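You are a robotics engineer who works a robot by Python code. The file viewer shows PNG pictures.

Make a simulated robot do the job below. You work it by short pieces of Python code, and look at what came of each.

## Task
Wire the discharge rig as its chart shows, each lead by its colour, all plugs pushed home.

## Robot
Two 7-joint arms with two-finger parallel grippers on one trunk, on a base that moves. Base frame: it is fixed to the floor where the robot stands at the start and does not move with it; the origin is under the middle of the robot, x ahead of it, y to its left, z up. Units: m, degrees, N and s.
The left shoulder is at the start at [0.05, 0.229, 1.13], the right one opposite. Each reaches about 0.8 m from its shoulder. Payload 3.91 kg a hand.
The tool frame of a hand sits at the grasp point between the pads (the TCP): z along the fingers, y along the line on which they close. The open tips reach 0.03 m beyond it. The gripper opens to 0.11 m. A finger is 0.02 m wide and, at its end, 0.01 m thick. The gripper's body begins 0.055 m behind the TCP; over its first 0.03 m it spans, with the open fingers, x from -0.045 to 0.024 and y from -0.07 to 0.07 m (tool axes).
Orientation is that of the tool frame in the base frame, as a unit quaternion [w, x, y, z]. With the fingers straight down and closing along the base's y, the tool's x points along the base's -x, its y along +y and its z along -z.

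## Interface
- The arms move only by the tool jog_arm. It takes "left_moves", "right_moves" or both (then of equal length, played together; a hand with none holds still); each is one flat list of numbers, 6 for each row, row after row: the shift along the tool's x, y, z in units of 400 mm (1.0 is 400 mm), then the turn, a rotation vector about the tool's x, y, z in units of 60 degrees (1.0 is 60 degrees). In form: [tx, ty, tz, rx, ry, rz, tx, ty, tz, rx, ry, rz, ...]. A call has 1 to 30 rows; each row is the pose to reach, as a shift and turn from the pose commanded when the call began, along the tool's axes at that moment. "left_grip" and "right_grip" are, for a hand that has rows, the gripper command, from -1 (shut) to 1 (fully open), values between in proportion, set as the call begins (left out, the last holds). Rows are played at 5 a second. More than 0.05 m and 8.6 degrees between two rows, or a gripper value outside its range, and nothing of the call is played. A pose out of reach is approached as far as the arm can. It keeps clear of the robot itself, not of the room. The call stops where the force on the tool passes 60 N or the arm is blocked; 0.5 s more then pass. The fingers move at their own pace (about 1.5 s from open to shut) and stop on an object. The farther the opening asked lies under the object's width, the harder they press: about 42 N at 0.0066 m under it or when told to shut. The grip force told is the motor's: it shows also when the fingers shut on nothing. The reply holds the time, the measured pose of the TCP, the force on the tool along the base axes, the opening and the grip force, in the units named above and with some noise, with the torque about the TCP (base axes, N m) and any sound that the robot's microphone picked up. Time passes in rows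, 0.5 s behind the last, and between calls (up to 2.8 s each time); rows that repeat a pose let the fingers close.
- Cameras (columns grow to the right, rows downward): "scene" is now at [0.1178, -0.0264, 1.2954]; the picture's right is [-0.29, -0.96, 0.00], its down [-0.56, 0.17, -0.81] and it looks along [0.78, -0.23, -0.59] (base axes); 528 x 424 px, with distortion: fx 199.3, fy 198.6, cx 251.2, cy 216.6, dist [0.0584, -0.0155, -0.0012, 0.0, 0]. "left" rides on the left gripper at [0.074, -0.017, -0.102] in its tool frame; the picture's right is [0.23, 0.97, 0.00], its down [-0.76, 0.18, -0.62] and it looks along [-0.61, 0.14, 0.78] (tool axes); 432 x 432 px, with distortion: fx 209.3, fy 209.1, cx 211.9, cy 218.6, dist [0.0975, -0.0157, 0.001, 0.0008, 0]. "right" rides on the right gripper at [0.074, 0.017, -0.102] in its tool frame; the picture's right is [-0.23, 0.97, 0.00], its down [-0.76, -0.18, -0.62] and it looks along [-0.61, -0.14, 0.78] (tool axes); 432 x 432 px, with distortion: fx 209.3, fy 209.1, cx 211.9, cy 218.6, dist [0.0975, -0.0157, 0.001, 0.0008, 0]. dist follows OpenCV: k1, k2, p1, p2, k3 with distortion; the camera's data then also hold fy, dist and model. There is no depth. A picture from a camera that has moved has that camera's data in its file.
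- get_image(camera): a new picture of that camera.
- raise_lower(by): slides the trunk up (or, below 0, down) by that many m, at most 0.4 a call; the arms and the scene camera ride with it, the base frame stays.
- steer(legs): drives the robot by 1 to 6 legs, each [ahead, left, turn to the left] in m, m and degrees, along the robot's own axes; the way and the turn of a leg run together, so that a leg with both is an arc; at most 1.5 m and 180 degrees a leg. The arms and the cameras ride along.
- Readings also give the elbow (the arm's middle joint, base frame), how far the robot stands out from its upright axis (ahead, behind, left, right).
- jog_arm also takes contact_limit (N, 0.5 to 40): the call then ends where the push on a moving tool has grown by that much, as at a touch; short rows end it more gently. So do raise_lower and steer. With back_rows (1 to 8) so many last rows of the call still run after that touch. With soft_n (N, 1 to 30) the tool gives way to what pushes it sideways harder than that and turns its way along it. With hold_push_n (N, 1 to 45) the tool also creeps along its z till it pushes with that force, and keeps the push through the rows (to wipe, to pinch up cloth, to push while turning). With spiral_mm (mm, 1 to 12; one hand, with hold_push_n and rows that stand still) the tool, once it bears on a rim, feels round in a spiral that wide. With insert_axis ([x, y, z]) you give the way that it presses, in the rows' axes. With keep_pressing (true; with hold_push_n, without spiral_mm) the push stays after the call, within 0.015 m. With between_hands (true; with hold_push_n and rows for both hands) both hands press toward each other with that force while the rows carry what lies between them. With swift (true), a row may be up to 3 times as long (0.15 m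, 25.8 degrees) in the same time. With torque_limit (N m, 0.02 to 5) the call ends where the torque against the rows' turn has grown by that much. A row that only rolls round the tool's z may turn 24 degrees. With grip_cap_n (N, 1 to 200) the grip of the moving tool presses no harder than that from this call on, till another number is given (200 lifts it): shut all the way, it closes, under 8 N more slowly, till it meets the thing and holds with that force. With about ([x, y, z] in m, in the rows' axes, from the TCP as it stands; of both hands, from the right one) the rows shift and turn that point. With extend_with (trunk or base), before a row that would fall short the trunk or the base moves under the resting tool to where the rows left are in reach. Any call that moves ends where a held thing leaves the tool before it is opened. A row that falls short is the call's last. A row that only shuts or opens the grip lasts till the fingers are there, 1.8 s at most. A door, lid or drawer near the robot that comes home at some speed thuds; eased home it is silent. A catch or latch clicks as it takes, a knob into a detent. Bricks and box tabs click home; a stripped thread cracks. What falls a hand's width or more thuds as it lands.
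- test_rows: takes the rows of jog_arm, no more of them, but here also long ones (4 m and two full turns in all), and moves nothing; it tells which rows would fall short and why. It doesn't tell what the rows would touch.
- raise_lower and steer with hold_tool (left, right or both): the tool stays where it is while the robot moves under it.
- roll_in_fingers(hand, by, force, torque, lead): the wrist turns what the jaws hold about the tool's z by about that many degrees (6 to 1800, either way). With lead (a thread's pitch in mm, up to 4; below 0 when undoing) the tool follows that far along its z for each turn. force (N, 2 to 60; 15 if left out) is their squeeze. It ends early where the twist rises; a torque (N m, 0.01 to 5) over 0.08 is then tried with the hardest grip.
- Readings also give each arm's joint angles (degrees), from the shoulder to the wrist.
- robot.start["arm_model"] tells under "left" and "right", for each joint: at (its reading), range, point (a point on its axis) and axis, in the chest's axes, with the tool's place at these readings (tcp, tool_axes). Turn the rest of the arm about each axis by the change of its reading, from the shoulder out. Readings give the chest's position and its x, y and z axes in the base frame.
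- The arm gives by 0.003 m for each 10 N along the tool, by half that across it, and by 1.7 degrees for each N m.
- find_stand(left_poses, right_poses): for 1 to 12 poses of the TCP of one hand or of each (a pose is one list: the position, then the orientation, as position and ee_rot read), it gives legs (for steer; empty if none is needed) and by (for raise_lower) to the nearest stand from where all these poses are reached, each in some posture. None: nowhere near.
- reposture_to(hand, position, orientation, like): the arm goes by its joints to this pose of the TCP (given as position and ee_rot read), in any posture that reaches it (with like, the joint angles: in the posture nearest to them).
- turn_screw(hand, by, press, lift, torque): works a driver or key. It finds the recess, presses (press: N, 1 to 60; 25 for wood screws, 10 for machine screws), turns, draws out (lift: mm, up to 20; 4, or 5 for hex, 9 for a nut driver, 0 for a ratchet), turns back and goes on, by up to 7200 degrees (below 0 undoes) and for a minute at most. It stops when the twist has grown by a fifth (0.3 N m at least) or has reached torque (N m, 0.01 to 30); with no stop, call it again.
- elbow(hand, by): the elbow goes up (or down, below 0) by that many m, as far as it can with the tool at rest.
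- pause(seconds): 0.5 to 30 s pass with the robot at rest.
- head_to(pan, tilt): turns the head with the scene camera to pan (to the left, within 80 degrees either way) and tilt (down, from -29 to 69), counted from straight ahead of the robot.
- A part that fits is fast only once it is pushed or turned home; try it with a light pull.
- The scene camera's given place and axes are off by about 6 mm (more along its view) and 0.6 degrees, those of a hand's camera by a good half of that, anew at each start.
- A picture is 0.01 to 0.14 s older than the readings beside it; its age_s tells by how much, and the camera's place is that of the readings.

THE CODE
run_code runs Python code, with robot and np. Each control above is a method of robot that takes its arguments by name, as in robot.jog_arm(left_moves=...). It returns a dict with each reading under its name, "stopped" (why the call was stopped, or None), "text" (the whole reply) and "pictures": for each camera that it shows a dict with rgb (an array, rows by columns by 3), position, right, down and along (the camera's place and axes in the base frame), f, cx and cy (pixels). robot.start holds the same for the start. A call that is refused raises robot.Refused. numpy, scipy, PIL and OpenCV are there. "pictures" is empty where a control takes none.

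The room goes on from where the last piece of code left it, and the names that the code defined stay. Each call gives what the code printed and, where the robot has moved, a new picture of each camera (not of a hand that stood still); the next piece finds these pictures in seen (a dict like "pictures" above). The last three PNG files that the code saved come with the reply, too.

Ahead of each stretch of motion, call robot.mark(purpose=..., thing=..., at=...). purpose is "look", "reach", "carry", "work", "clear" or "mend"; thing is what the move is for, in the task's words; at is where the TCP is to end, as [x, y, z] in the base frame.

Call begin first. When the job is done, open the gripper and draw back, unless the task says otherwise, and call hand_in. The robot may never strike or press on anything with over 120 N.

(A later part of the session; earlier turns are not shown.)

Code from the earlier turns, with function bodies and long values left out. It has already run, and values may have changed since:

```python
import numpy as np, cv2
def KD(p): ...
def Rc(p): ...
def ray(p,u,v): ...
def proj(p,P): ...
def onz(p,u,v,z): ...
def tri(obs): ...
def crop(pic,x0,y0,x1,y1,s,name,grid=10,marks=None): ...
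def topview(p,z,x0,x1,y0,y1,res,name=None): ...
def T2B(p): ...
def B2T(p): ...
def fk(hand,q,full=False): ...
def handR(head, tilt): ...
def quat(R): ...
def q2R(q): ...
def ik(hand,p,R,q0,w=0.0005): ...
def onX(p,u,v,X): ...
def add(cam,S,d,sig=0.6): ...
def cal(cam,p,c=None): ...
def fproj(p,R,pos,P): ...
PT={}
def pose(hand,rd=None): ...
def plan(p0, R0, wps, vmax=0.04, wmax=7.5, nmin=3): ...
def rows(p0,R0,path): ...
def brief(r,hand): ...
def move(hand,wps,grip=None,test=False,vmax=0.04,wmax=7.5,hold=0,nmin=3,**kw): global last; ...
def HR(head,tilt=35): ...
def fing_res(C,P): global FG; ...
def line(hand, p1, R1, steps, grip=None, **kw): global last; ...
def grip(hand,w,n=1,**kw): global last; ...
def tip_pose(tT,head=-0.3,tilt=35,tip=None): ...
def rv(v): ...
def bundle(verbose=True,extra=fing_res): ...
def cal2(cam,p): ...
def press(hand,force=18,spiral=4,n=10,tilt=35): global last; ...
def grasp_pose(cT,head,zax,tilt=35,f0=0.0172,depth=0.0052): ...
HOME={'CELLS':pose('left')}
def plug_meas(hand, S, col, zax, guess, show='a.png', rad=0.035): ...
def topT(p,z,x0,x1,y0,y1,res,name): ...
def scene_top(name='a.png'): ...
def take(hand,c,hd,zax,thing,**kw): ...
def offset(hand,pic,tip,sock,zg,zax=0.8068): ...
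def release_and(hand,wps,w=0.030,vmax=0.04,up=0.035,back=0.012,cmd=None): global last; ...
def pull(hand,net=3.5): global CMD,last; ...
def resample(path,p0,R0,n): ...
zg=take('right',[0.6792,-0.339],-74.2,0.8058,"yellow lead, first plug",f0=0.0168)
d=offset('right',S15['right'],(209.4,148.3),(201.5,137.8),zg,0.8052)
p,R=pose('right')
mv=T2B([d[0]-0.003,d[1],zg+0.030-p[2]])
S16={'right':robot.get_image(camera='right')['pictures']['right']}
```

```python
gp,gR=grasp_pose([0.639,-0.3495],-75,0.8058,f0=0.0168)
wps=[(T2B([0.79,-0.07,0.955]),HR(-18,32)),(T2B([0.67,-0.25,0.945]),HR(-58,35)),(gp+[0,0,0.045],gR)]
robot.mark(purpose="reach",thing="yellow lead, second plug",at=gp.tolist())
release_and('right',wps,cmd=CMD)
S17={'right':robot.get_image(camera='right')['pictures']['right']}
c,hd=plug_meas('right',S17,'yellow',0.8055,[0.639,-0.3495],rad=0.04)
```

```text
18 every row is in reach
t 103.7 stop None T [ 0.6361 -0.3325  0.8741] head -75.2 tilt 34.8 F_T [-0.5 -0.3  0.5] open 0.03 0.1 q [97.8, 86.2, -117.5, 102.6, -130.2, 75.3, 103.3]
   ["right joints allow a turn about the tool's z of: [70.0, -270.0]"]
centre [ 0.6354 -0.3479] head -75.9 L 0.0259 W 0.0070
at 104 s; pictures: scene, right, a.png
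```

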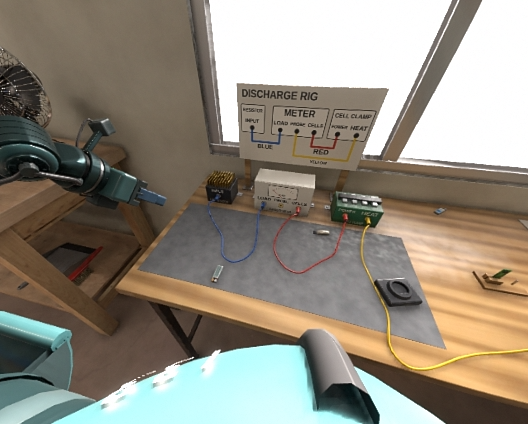

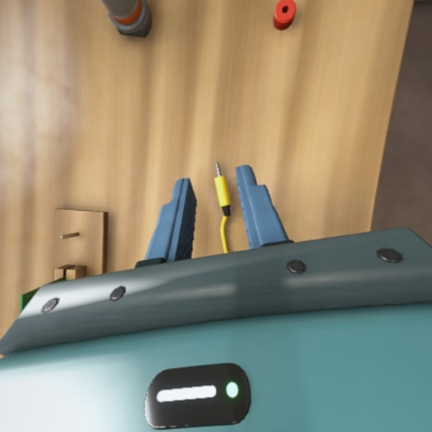

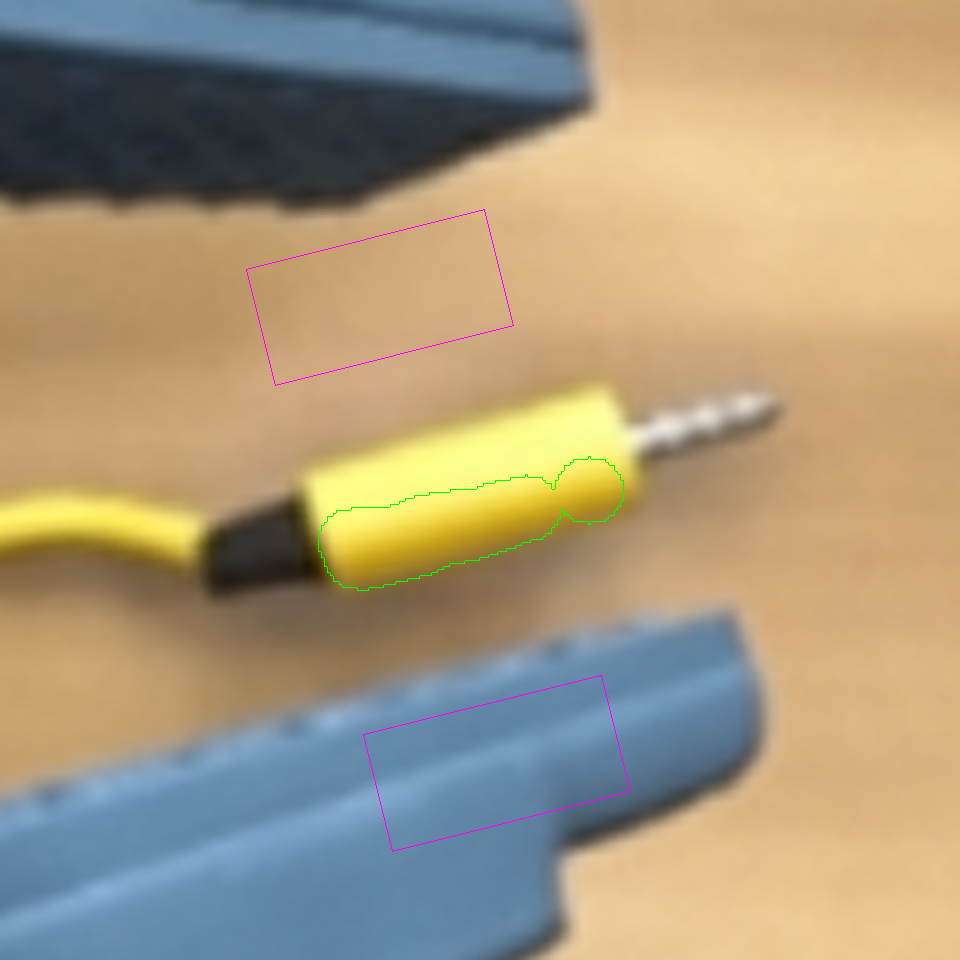

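```python
P=cal('right',S17['right']);p,R=pose('right');zc=p[2]-0.0188
cs=[]
for (j,i) in [(592,108),(735,612)]:
    W=T2B([0.639-(i-481.5)/12000,-0.3495-(j-481.5)/12000,0.8055]);o=P['position'];W=o+(W-o)*(zc-o[2])/(W[2]-o[2]);cs.append(R.T@(W-p))
print(cs);yo=np.mean(cs,0)[1];print(yo)
c=np.array([0.6384,-0.3488])-yo*B2T(R[:,1])[:2];print(c)
zg=take('right',c,-74.2,0.8060,"yellow lead, second plug",f0=0.0168)
```

```text
[array([ 0.0106, -0.0152,  0.0304]), array([0.0111, 0.0171, 0.0306])]
0.0009553849970573855
[ 0.6393 -0.3486]
t 105.2 stop None T [ 0.6337 -0.3339  0.8315] head -73.8 tilt 35.4 F_T [ 0.8 -0.5 -0.2] open 0.03 0.0 q [92.1, 83.5, -120.0, 100.2, -133.4, 69.0, 108.4]
   ["right joints allow a turn about the tool's z of: [60.0, -280.0]"]
[ 0.6347 -0.3324  0.8311]
t 106.0 stop None T [ 0.6336 -0.3338  0.8316] head -73.9 tilt 35.3 F_T [ 0.7 -0.9  0.9] open 0.0093 42.0 q [92.1, 83.5, -120.0, 100.2, -133.5, 69.0, 108.4]
   ["right joints allow a turn about the tool's z of: [60.0, -280.0]"]
at 106 s; pictures: scene, right, a.png
```

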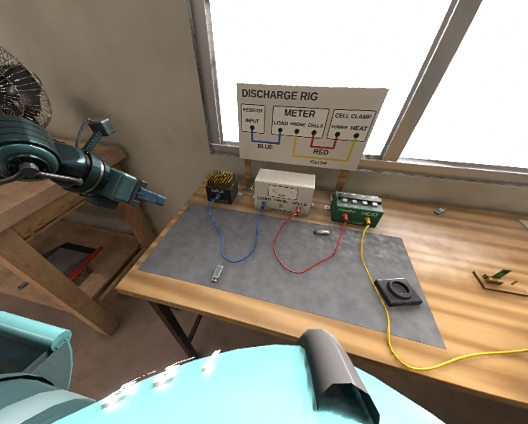

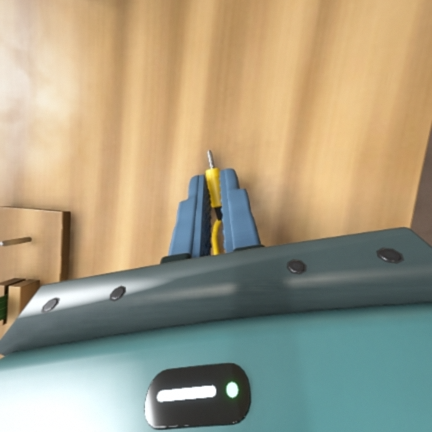

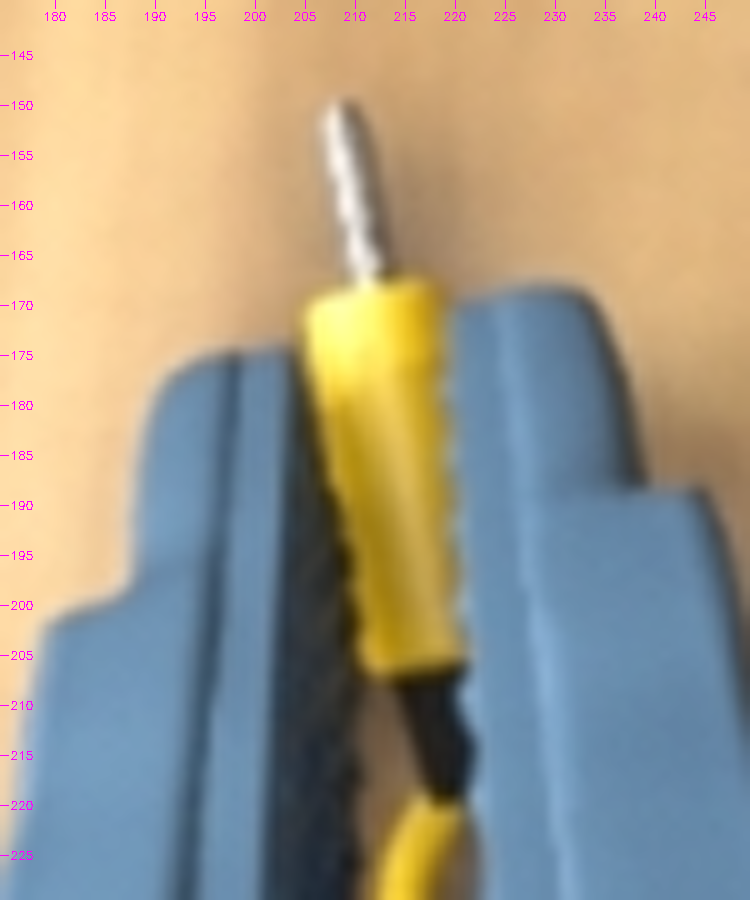

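```python
pre=(T2B([0.9200-0.0425-0.008,0.3025,zg+0.0303]),HR(-0.4))
wps=[(T2B([0.628,-0.322,0.90]),HR(-72,37)),(T2B([0.61,-0.17,1.07]),HR(-58,48)),(T2B([0.63,0.05,1.14]),HR(-28,52)),(T2B([0.70,0.21,1.08]),HR(-8,46)),(T2B([0.80,0.295,0.93]),HR(-1,36)),(T2B([0.852,0.302,0.872]),HR(-0.5,35)),pre]
p0,R0=pose('right');pa=plan(p0,R0,wps,0.04);tr=robot.test_rows(right_moves=rows(p0,R0,pa))['text'];print(len(pa),tr)
assert 'every row' in tr
robot.mark(purpose="carry",thing="yellow lead to PROBE",at=pre[0].tolist())
move('right',wps,vmax=0.04);print(B2T(pre[0]))
S18={'right':robot.get_image(camera='right')['pictures']['right']}
m=proj(cal('right',S18['right']),[PT['PROBE']]);print(m)
crop(S18['right'],175,115,245,185,13,'a.png',5)
scene_top('b.png')
```

```text
28 every row is in reach
t 112.0 stop None T [0.8731 0.3023 0.8625] head -0.5 tilt 34.8 F_T [-0.1  0.4 -0.1] open 0.0093 42.1 q [87.7, -7.6, -114.0, 51.2, -112.3, 55.7, 74.7]
   ["right joints allow a turn about the tool's z of: [100.0, -250.0]"]
[0.8695 0.3025 0.8619]
[[207.8596 139.9759]]
at 112 s; pictures: scene, right, a.png, b.png
```

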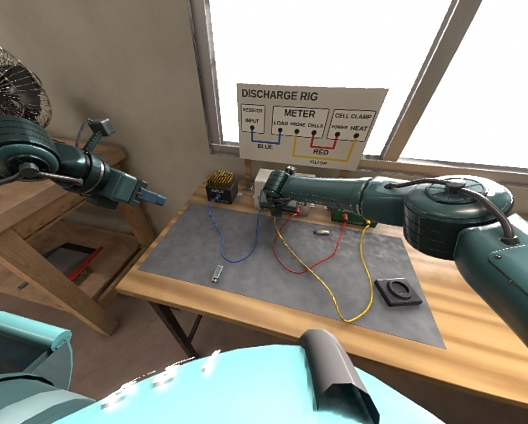

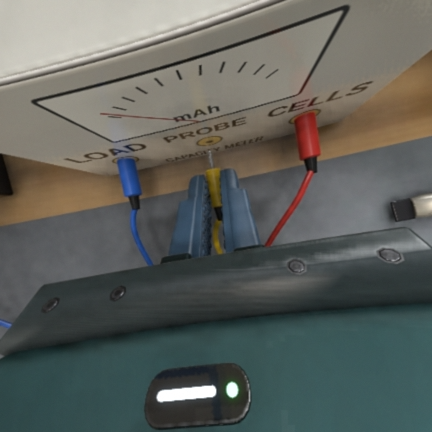

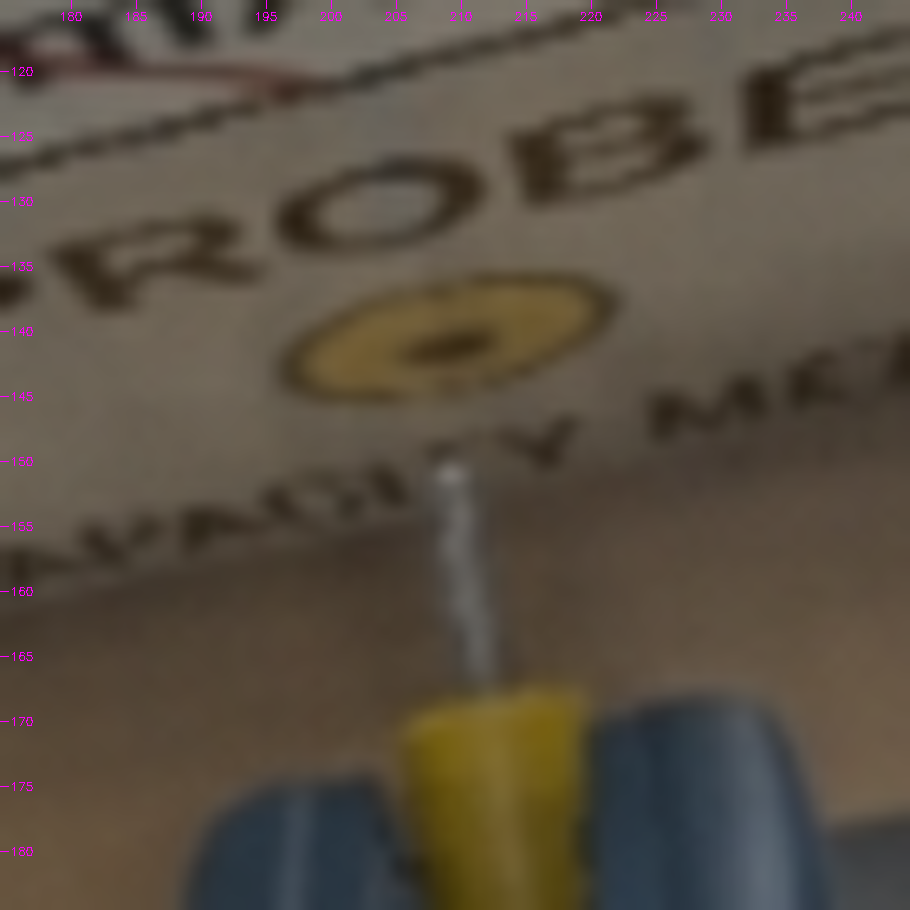

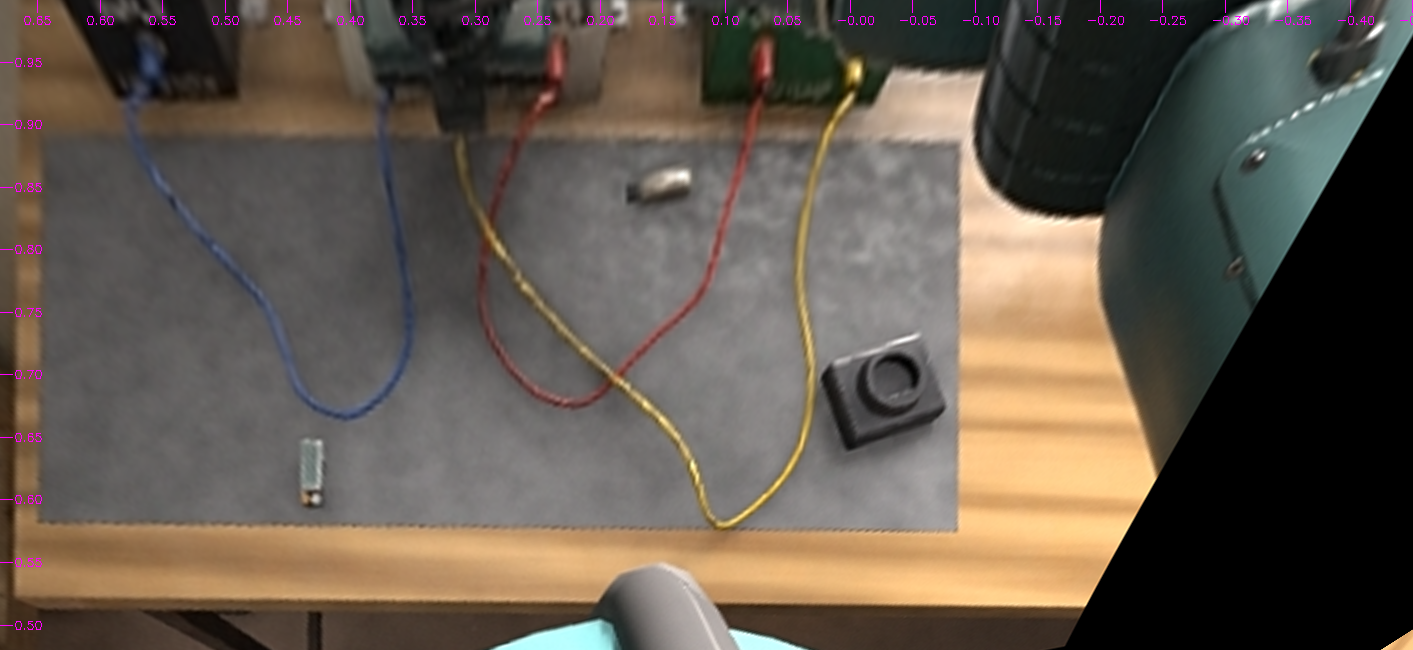

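```python
d=offset('right',S18['right'],(209,149.8),(209,141.2),zg,0.8052)
p,R=pose('right');mv=T2B([d[0]-0.003,d[1],0])
robot.mark(purpose="work",thing="yellow plug into PROBE",at=(p+mv+T2B([0.016,0,0])).tolist())
line('right',p+mv,R,[0.5,1])
crop(robot.get_image(camera='right')['pictures']['right'],180,120,240,180,15,'a.png',5)
press('right',force=18,spiral=5)
crop(robot.get_image(camera='right')['pictures']['right'],170,130,260,230,9,'b.png',5)
```

```text
tip [0.9134 0.3008 0.8361] socket [0.9191 0.2997 0.8361] d [ 0.0056 -0.0012  0.    ]
t 112.6 stop None T [0.8754 0.3022 0.8605] head -0.7 tilt 34.9 F_T [0.1 0.  0.4] open 0.0093 41.4 q [87.4, -7.9, -114.0, 50.3, -112.2, 55.5, 74.2]
   ["right joints allow a turn about the tool's z of: [100.0, -240.0]"]
t 116.9 stop stopped in row 10 (right hand): it sank and bears again, or is held from two sides; the commanded pose is now the measured one T [0.8946 0.3023 0.8638] head -0.4 tilt 30.5 F_T [-3.4 -2.4  0.5] open 0.0092 41.9 q [84.4, -13.6, -109.9, 33.7, -104.9, 57.6, 59.1]
   ["right joints allow a turn about the tool's z of: [110.0, -230.0]", 'the right tool went since the first touch: [0.014, -0.0051, 0.0024]', 'heard: snap', 'stopped in row 10 (right hand): it sank and bears again, or is held from two sides; the commanded pose is now the measured one']
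went [19.2  0.1  3.3]
at 117 s; pictures: scene, right, a.png, b.png
```

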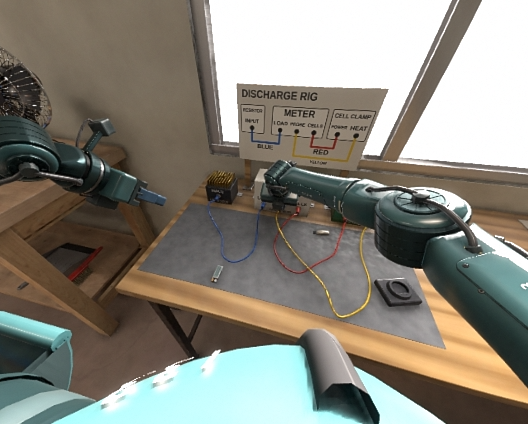

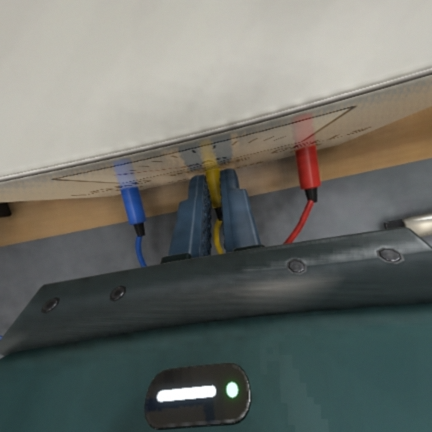

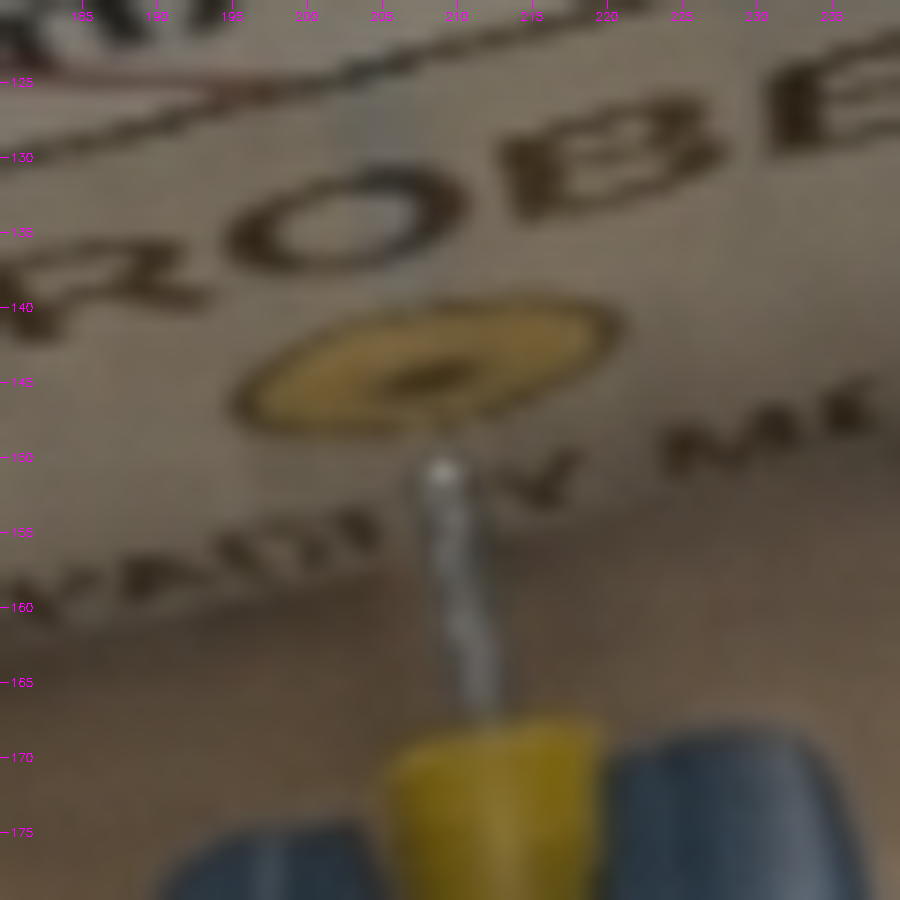

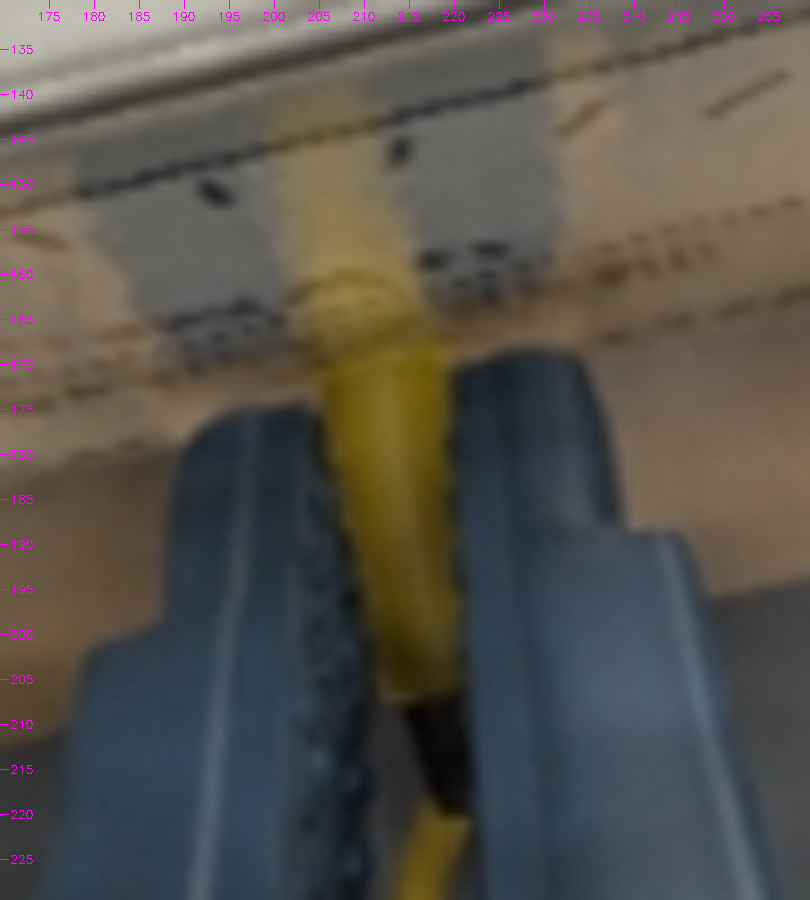

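```python
robot.mark(purpose="work",thing="yellow plug in PROBE, light pull",at=pose('right')[0].tolist())
pull('right',3.0)
```

```text
t 117.9 stop None T [0.8943 0.3021 0.8635] head -0.3 tilt 31.2 F_T [ 4.2  1.4 -0.3] open 0.0092 41.9 q [84.8, -12.9, -110.3, 35.6, -105.6, 57.3, 60.5]
   ["right joints allow a turn about the tool's z of: [110.0, -230.0]"]
went [-0.2 -0.2 -0.3]
at 118 s; pictures: scene
```

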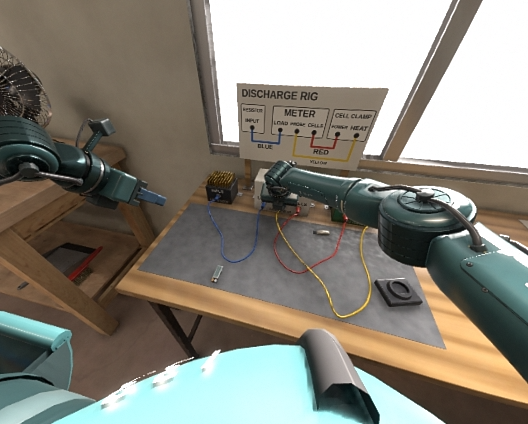

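```python
wps=[(T2B([0.82,0.25,0.96]),HR(0,38)),(T2B([0.72,0.08,1.02]),HR(5,48))]
robot.mark(purpose="clear",thing="yellow lead",at=wps[-1][0].tolist())
release_and('right',wps,w=0.04,cmd=CMD)
F={c:robot.get_image(camera=c)['pictures'][c] for c in('scene','left','right')}
crop(F['scene'],195,75,400,240,6,'a.png',0)
crop(F['right'],0,0,330,200,4,'b.png',0)
crop(F['left'],150,0,432,110,5,'c.png',0)
```

```text
14 every row is in reach
t 121.2 stop None T [0.7205 0.0769 1.0184] head 4.6 tilt 48.2 F_T [-0.3 -0.5 -0.1] open 0.0399 0.1 q [116.9, 49.9, -118.2, 130.1, -132.1, 64.1, 89.5]
   ["right joints allow a turn about the tool's z of: [140.0, -280.0]"]
at 121 s; pictures: scene, right, a.png, b.png, c.png
```

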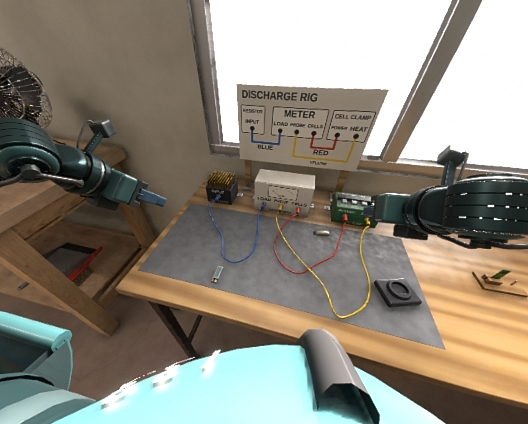

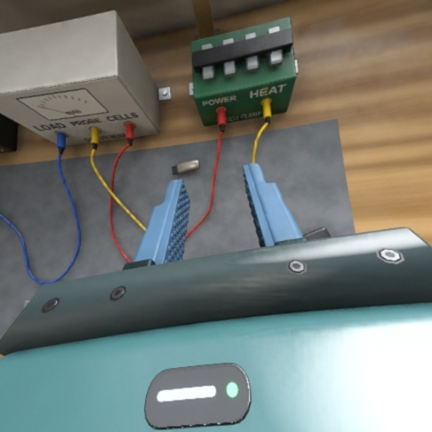

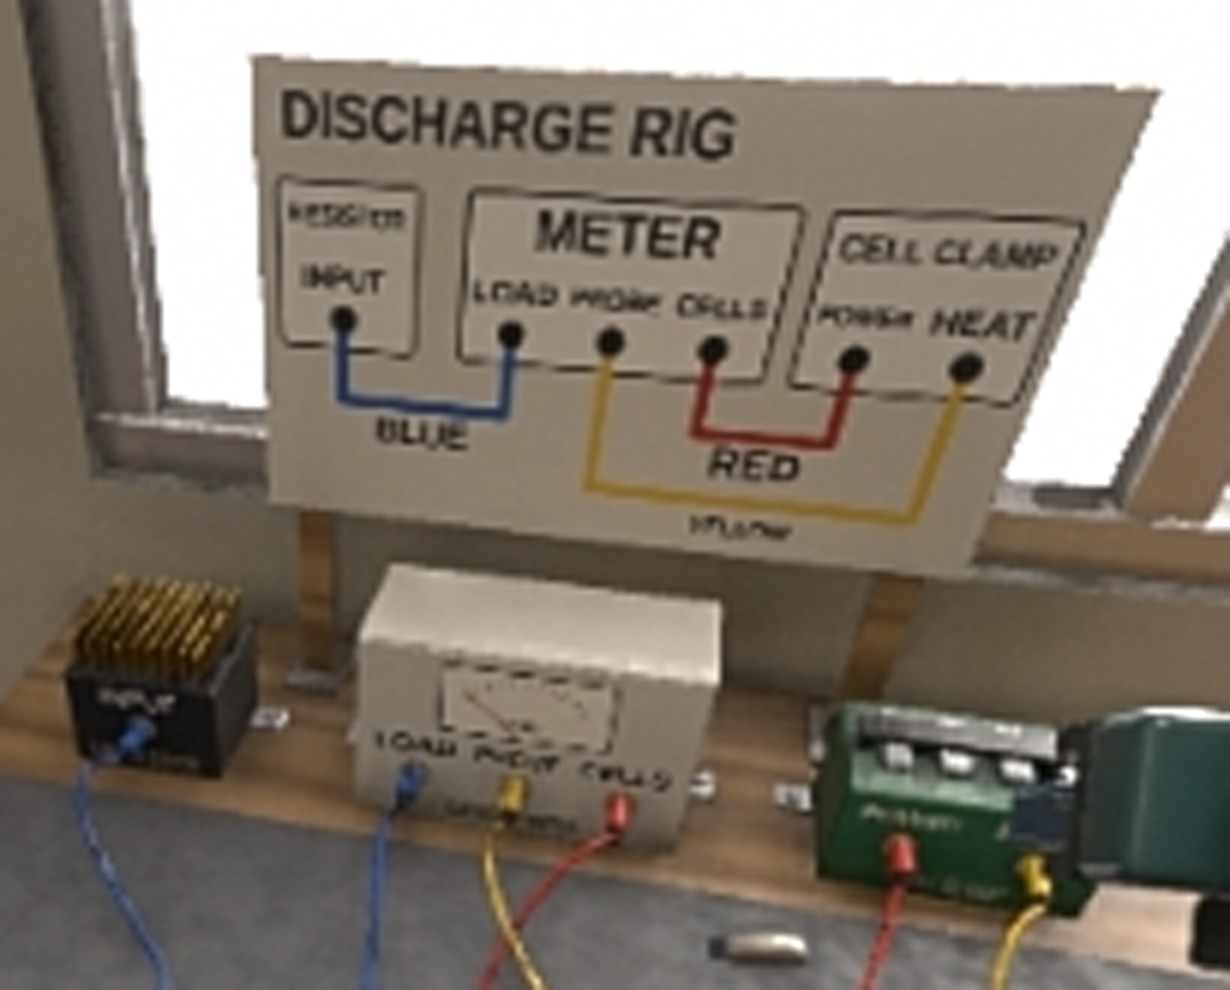

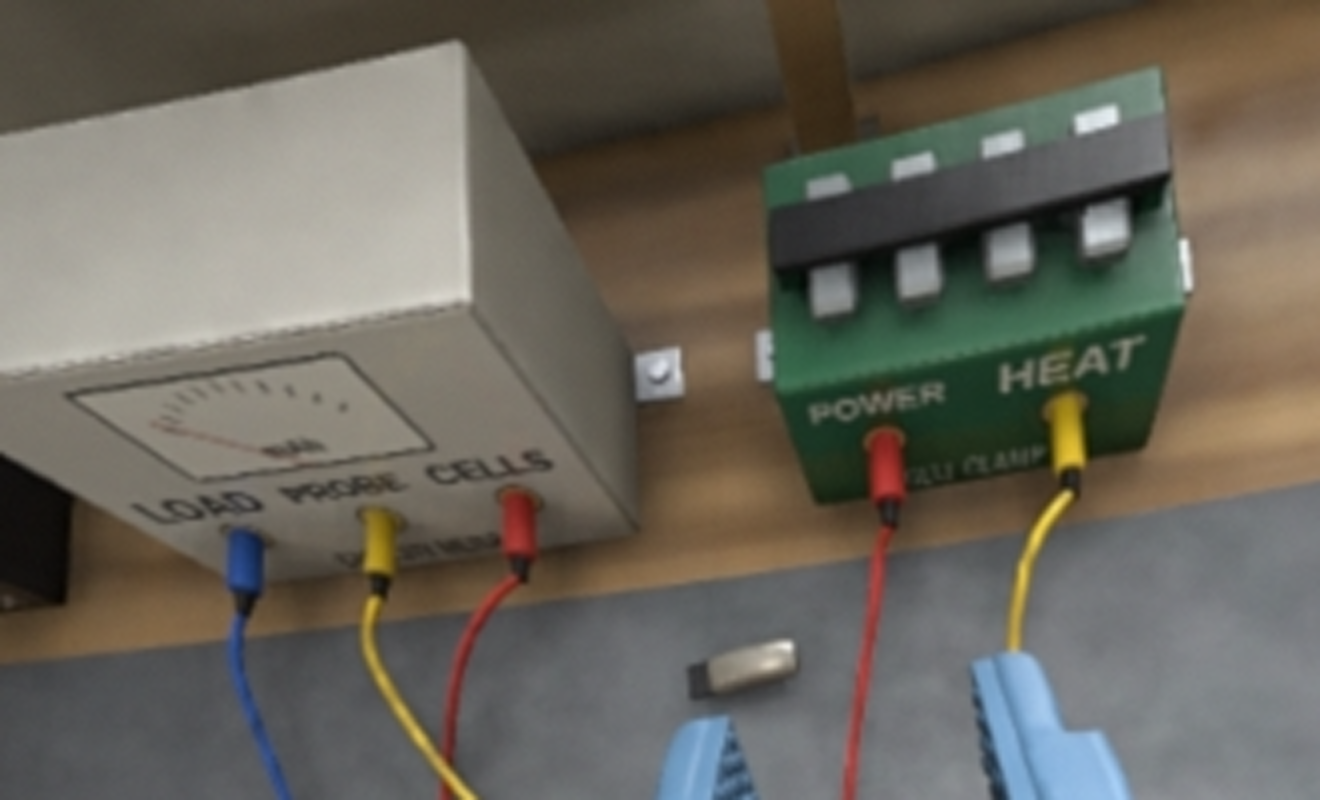

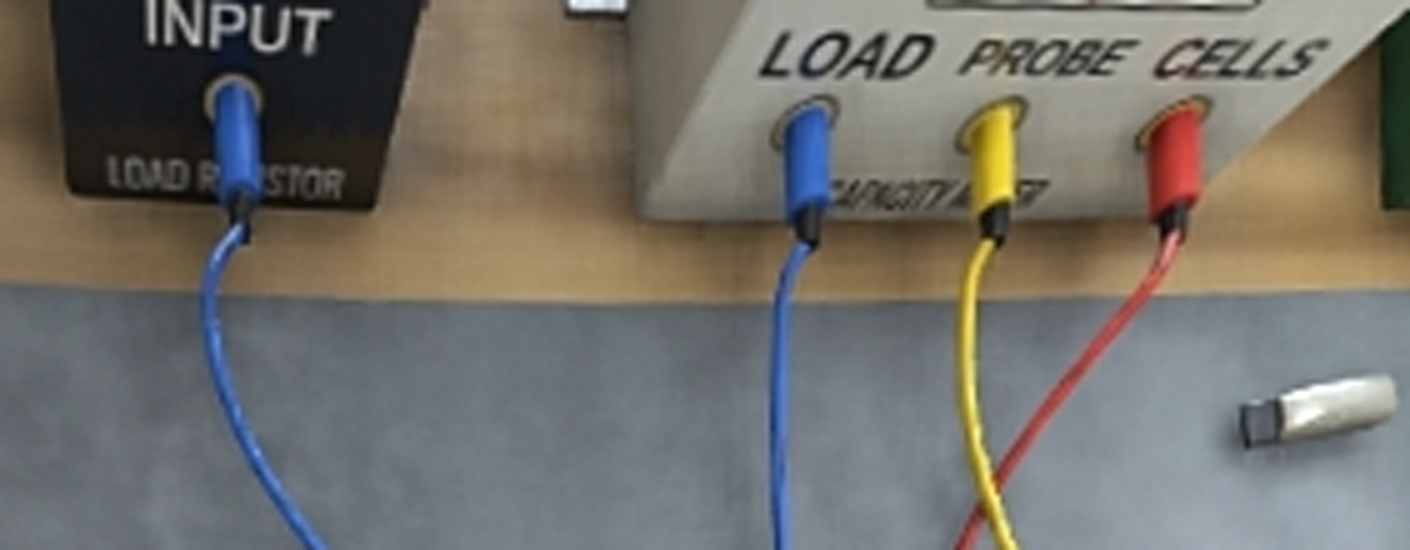

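Request:
hand_in()

```text
Handed in.
```

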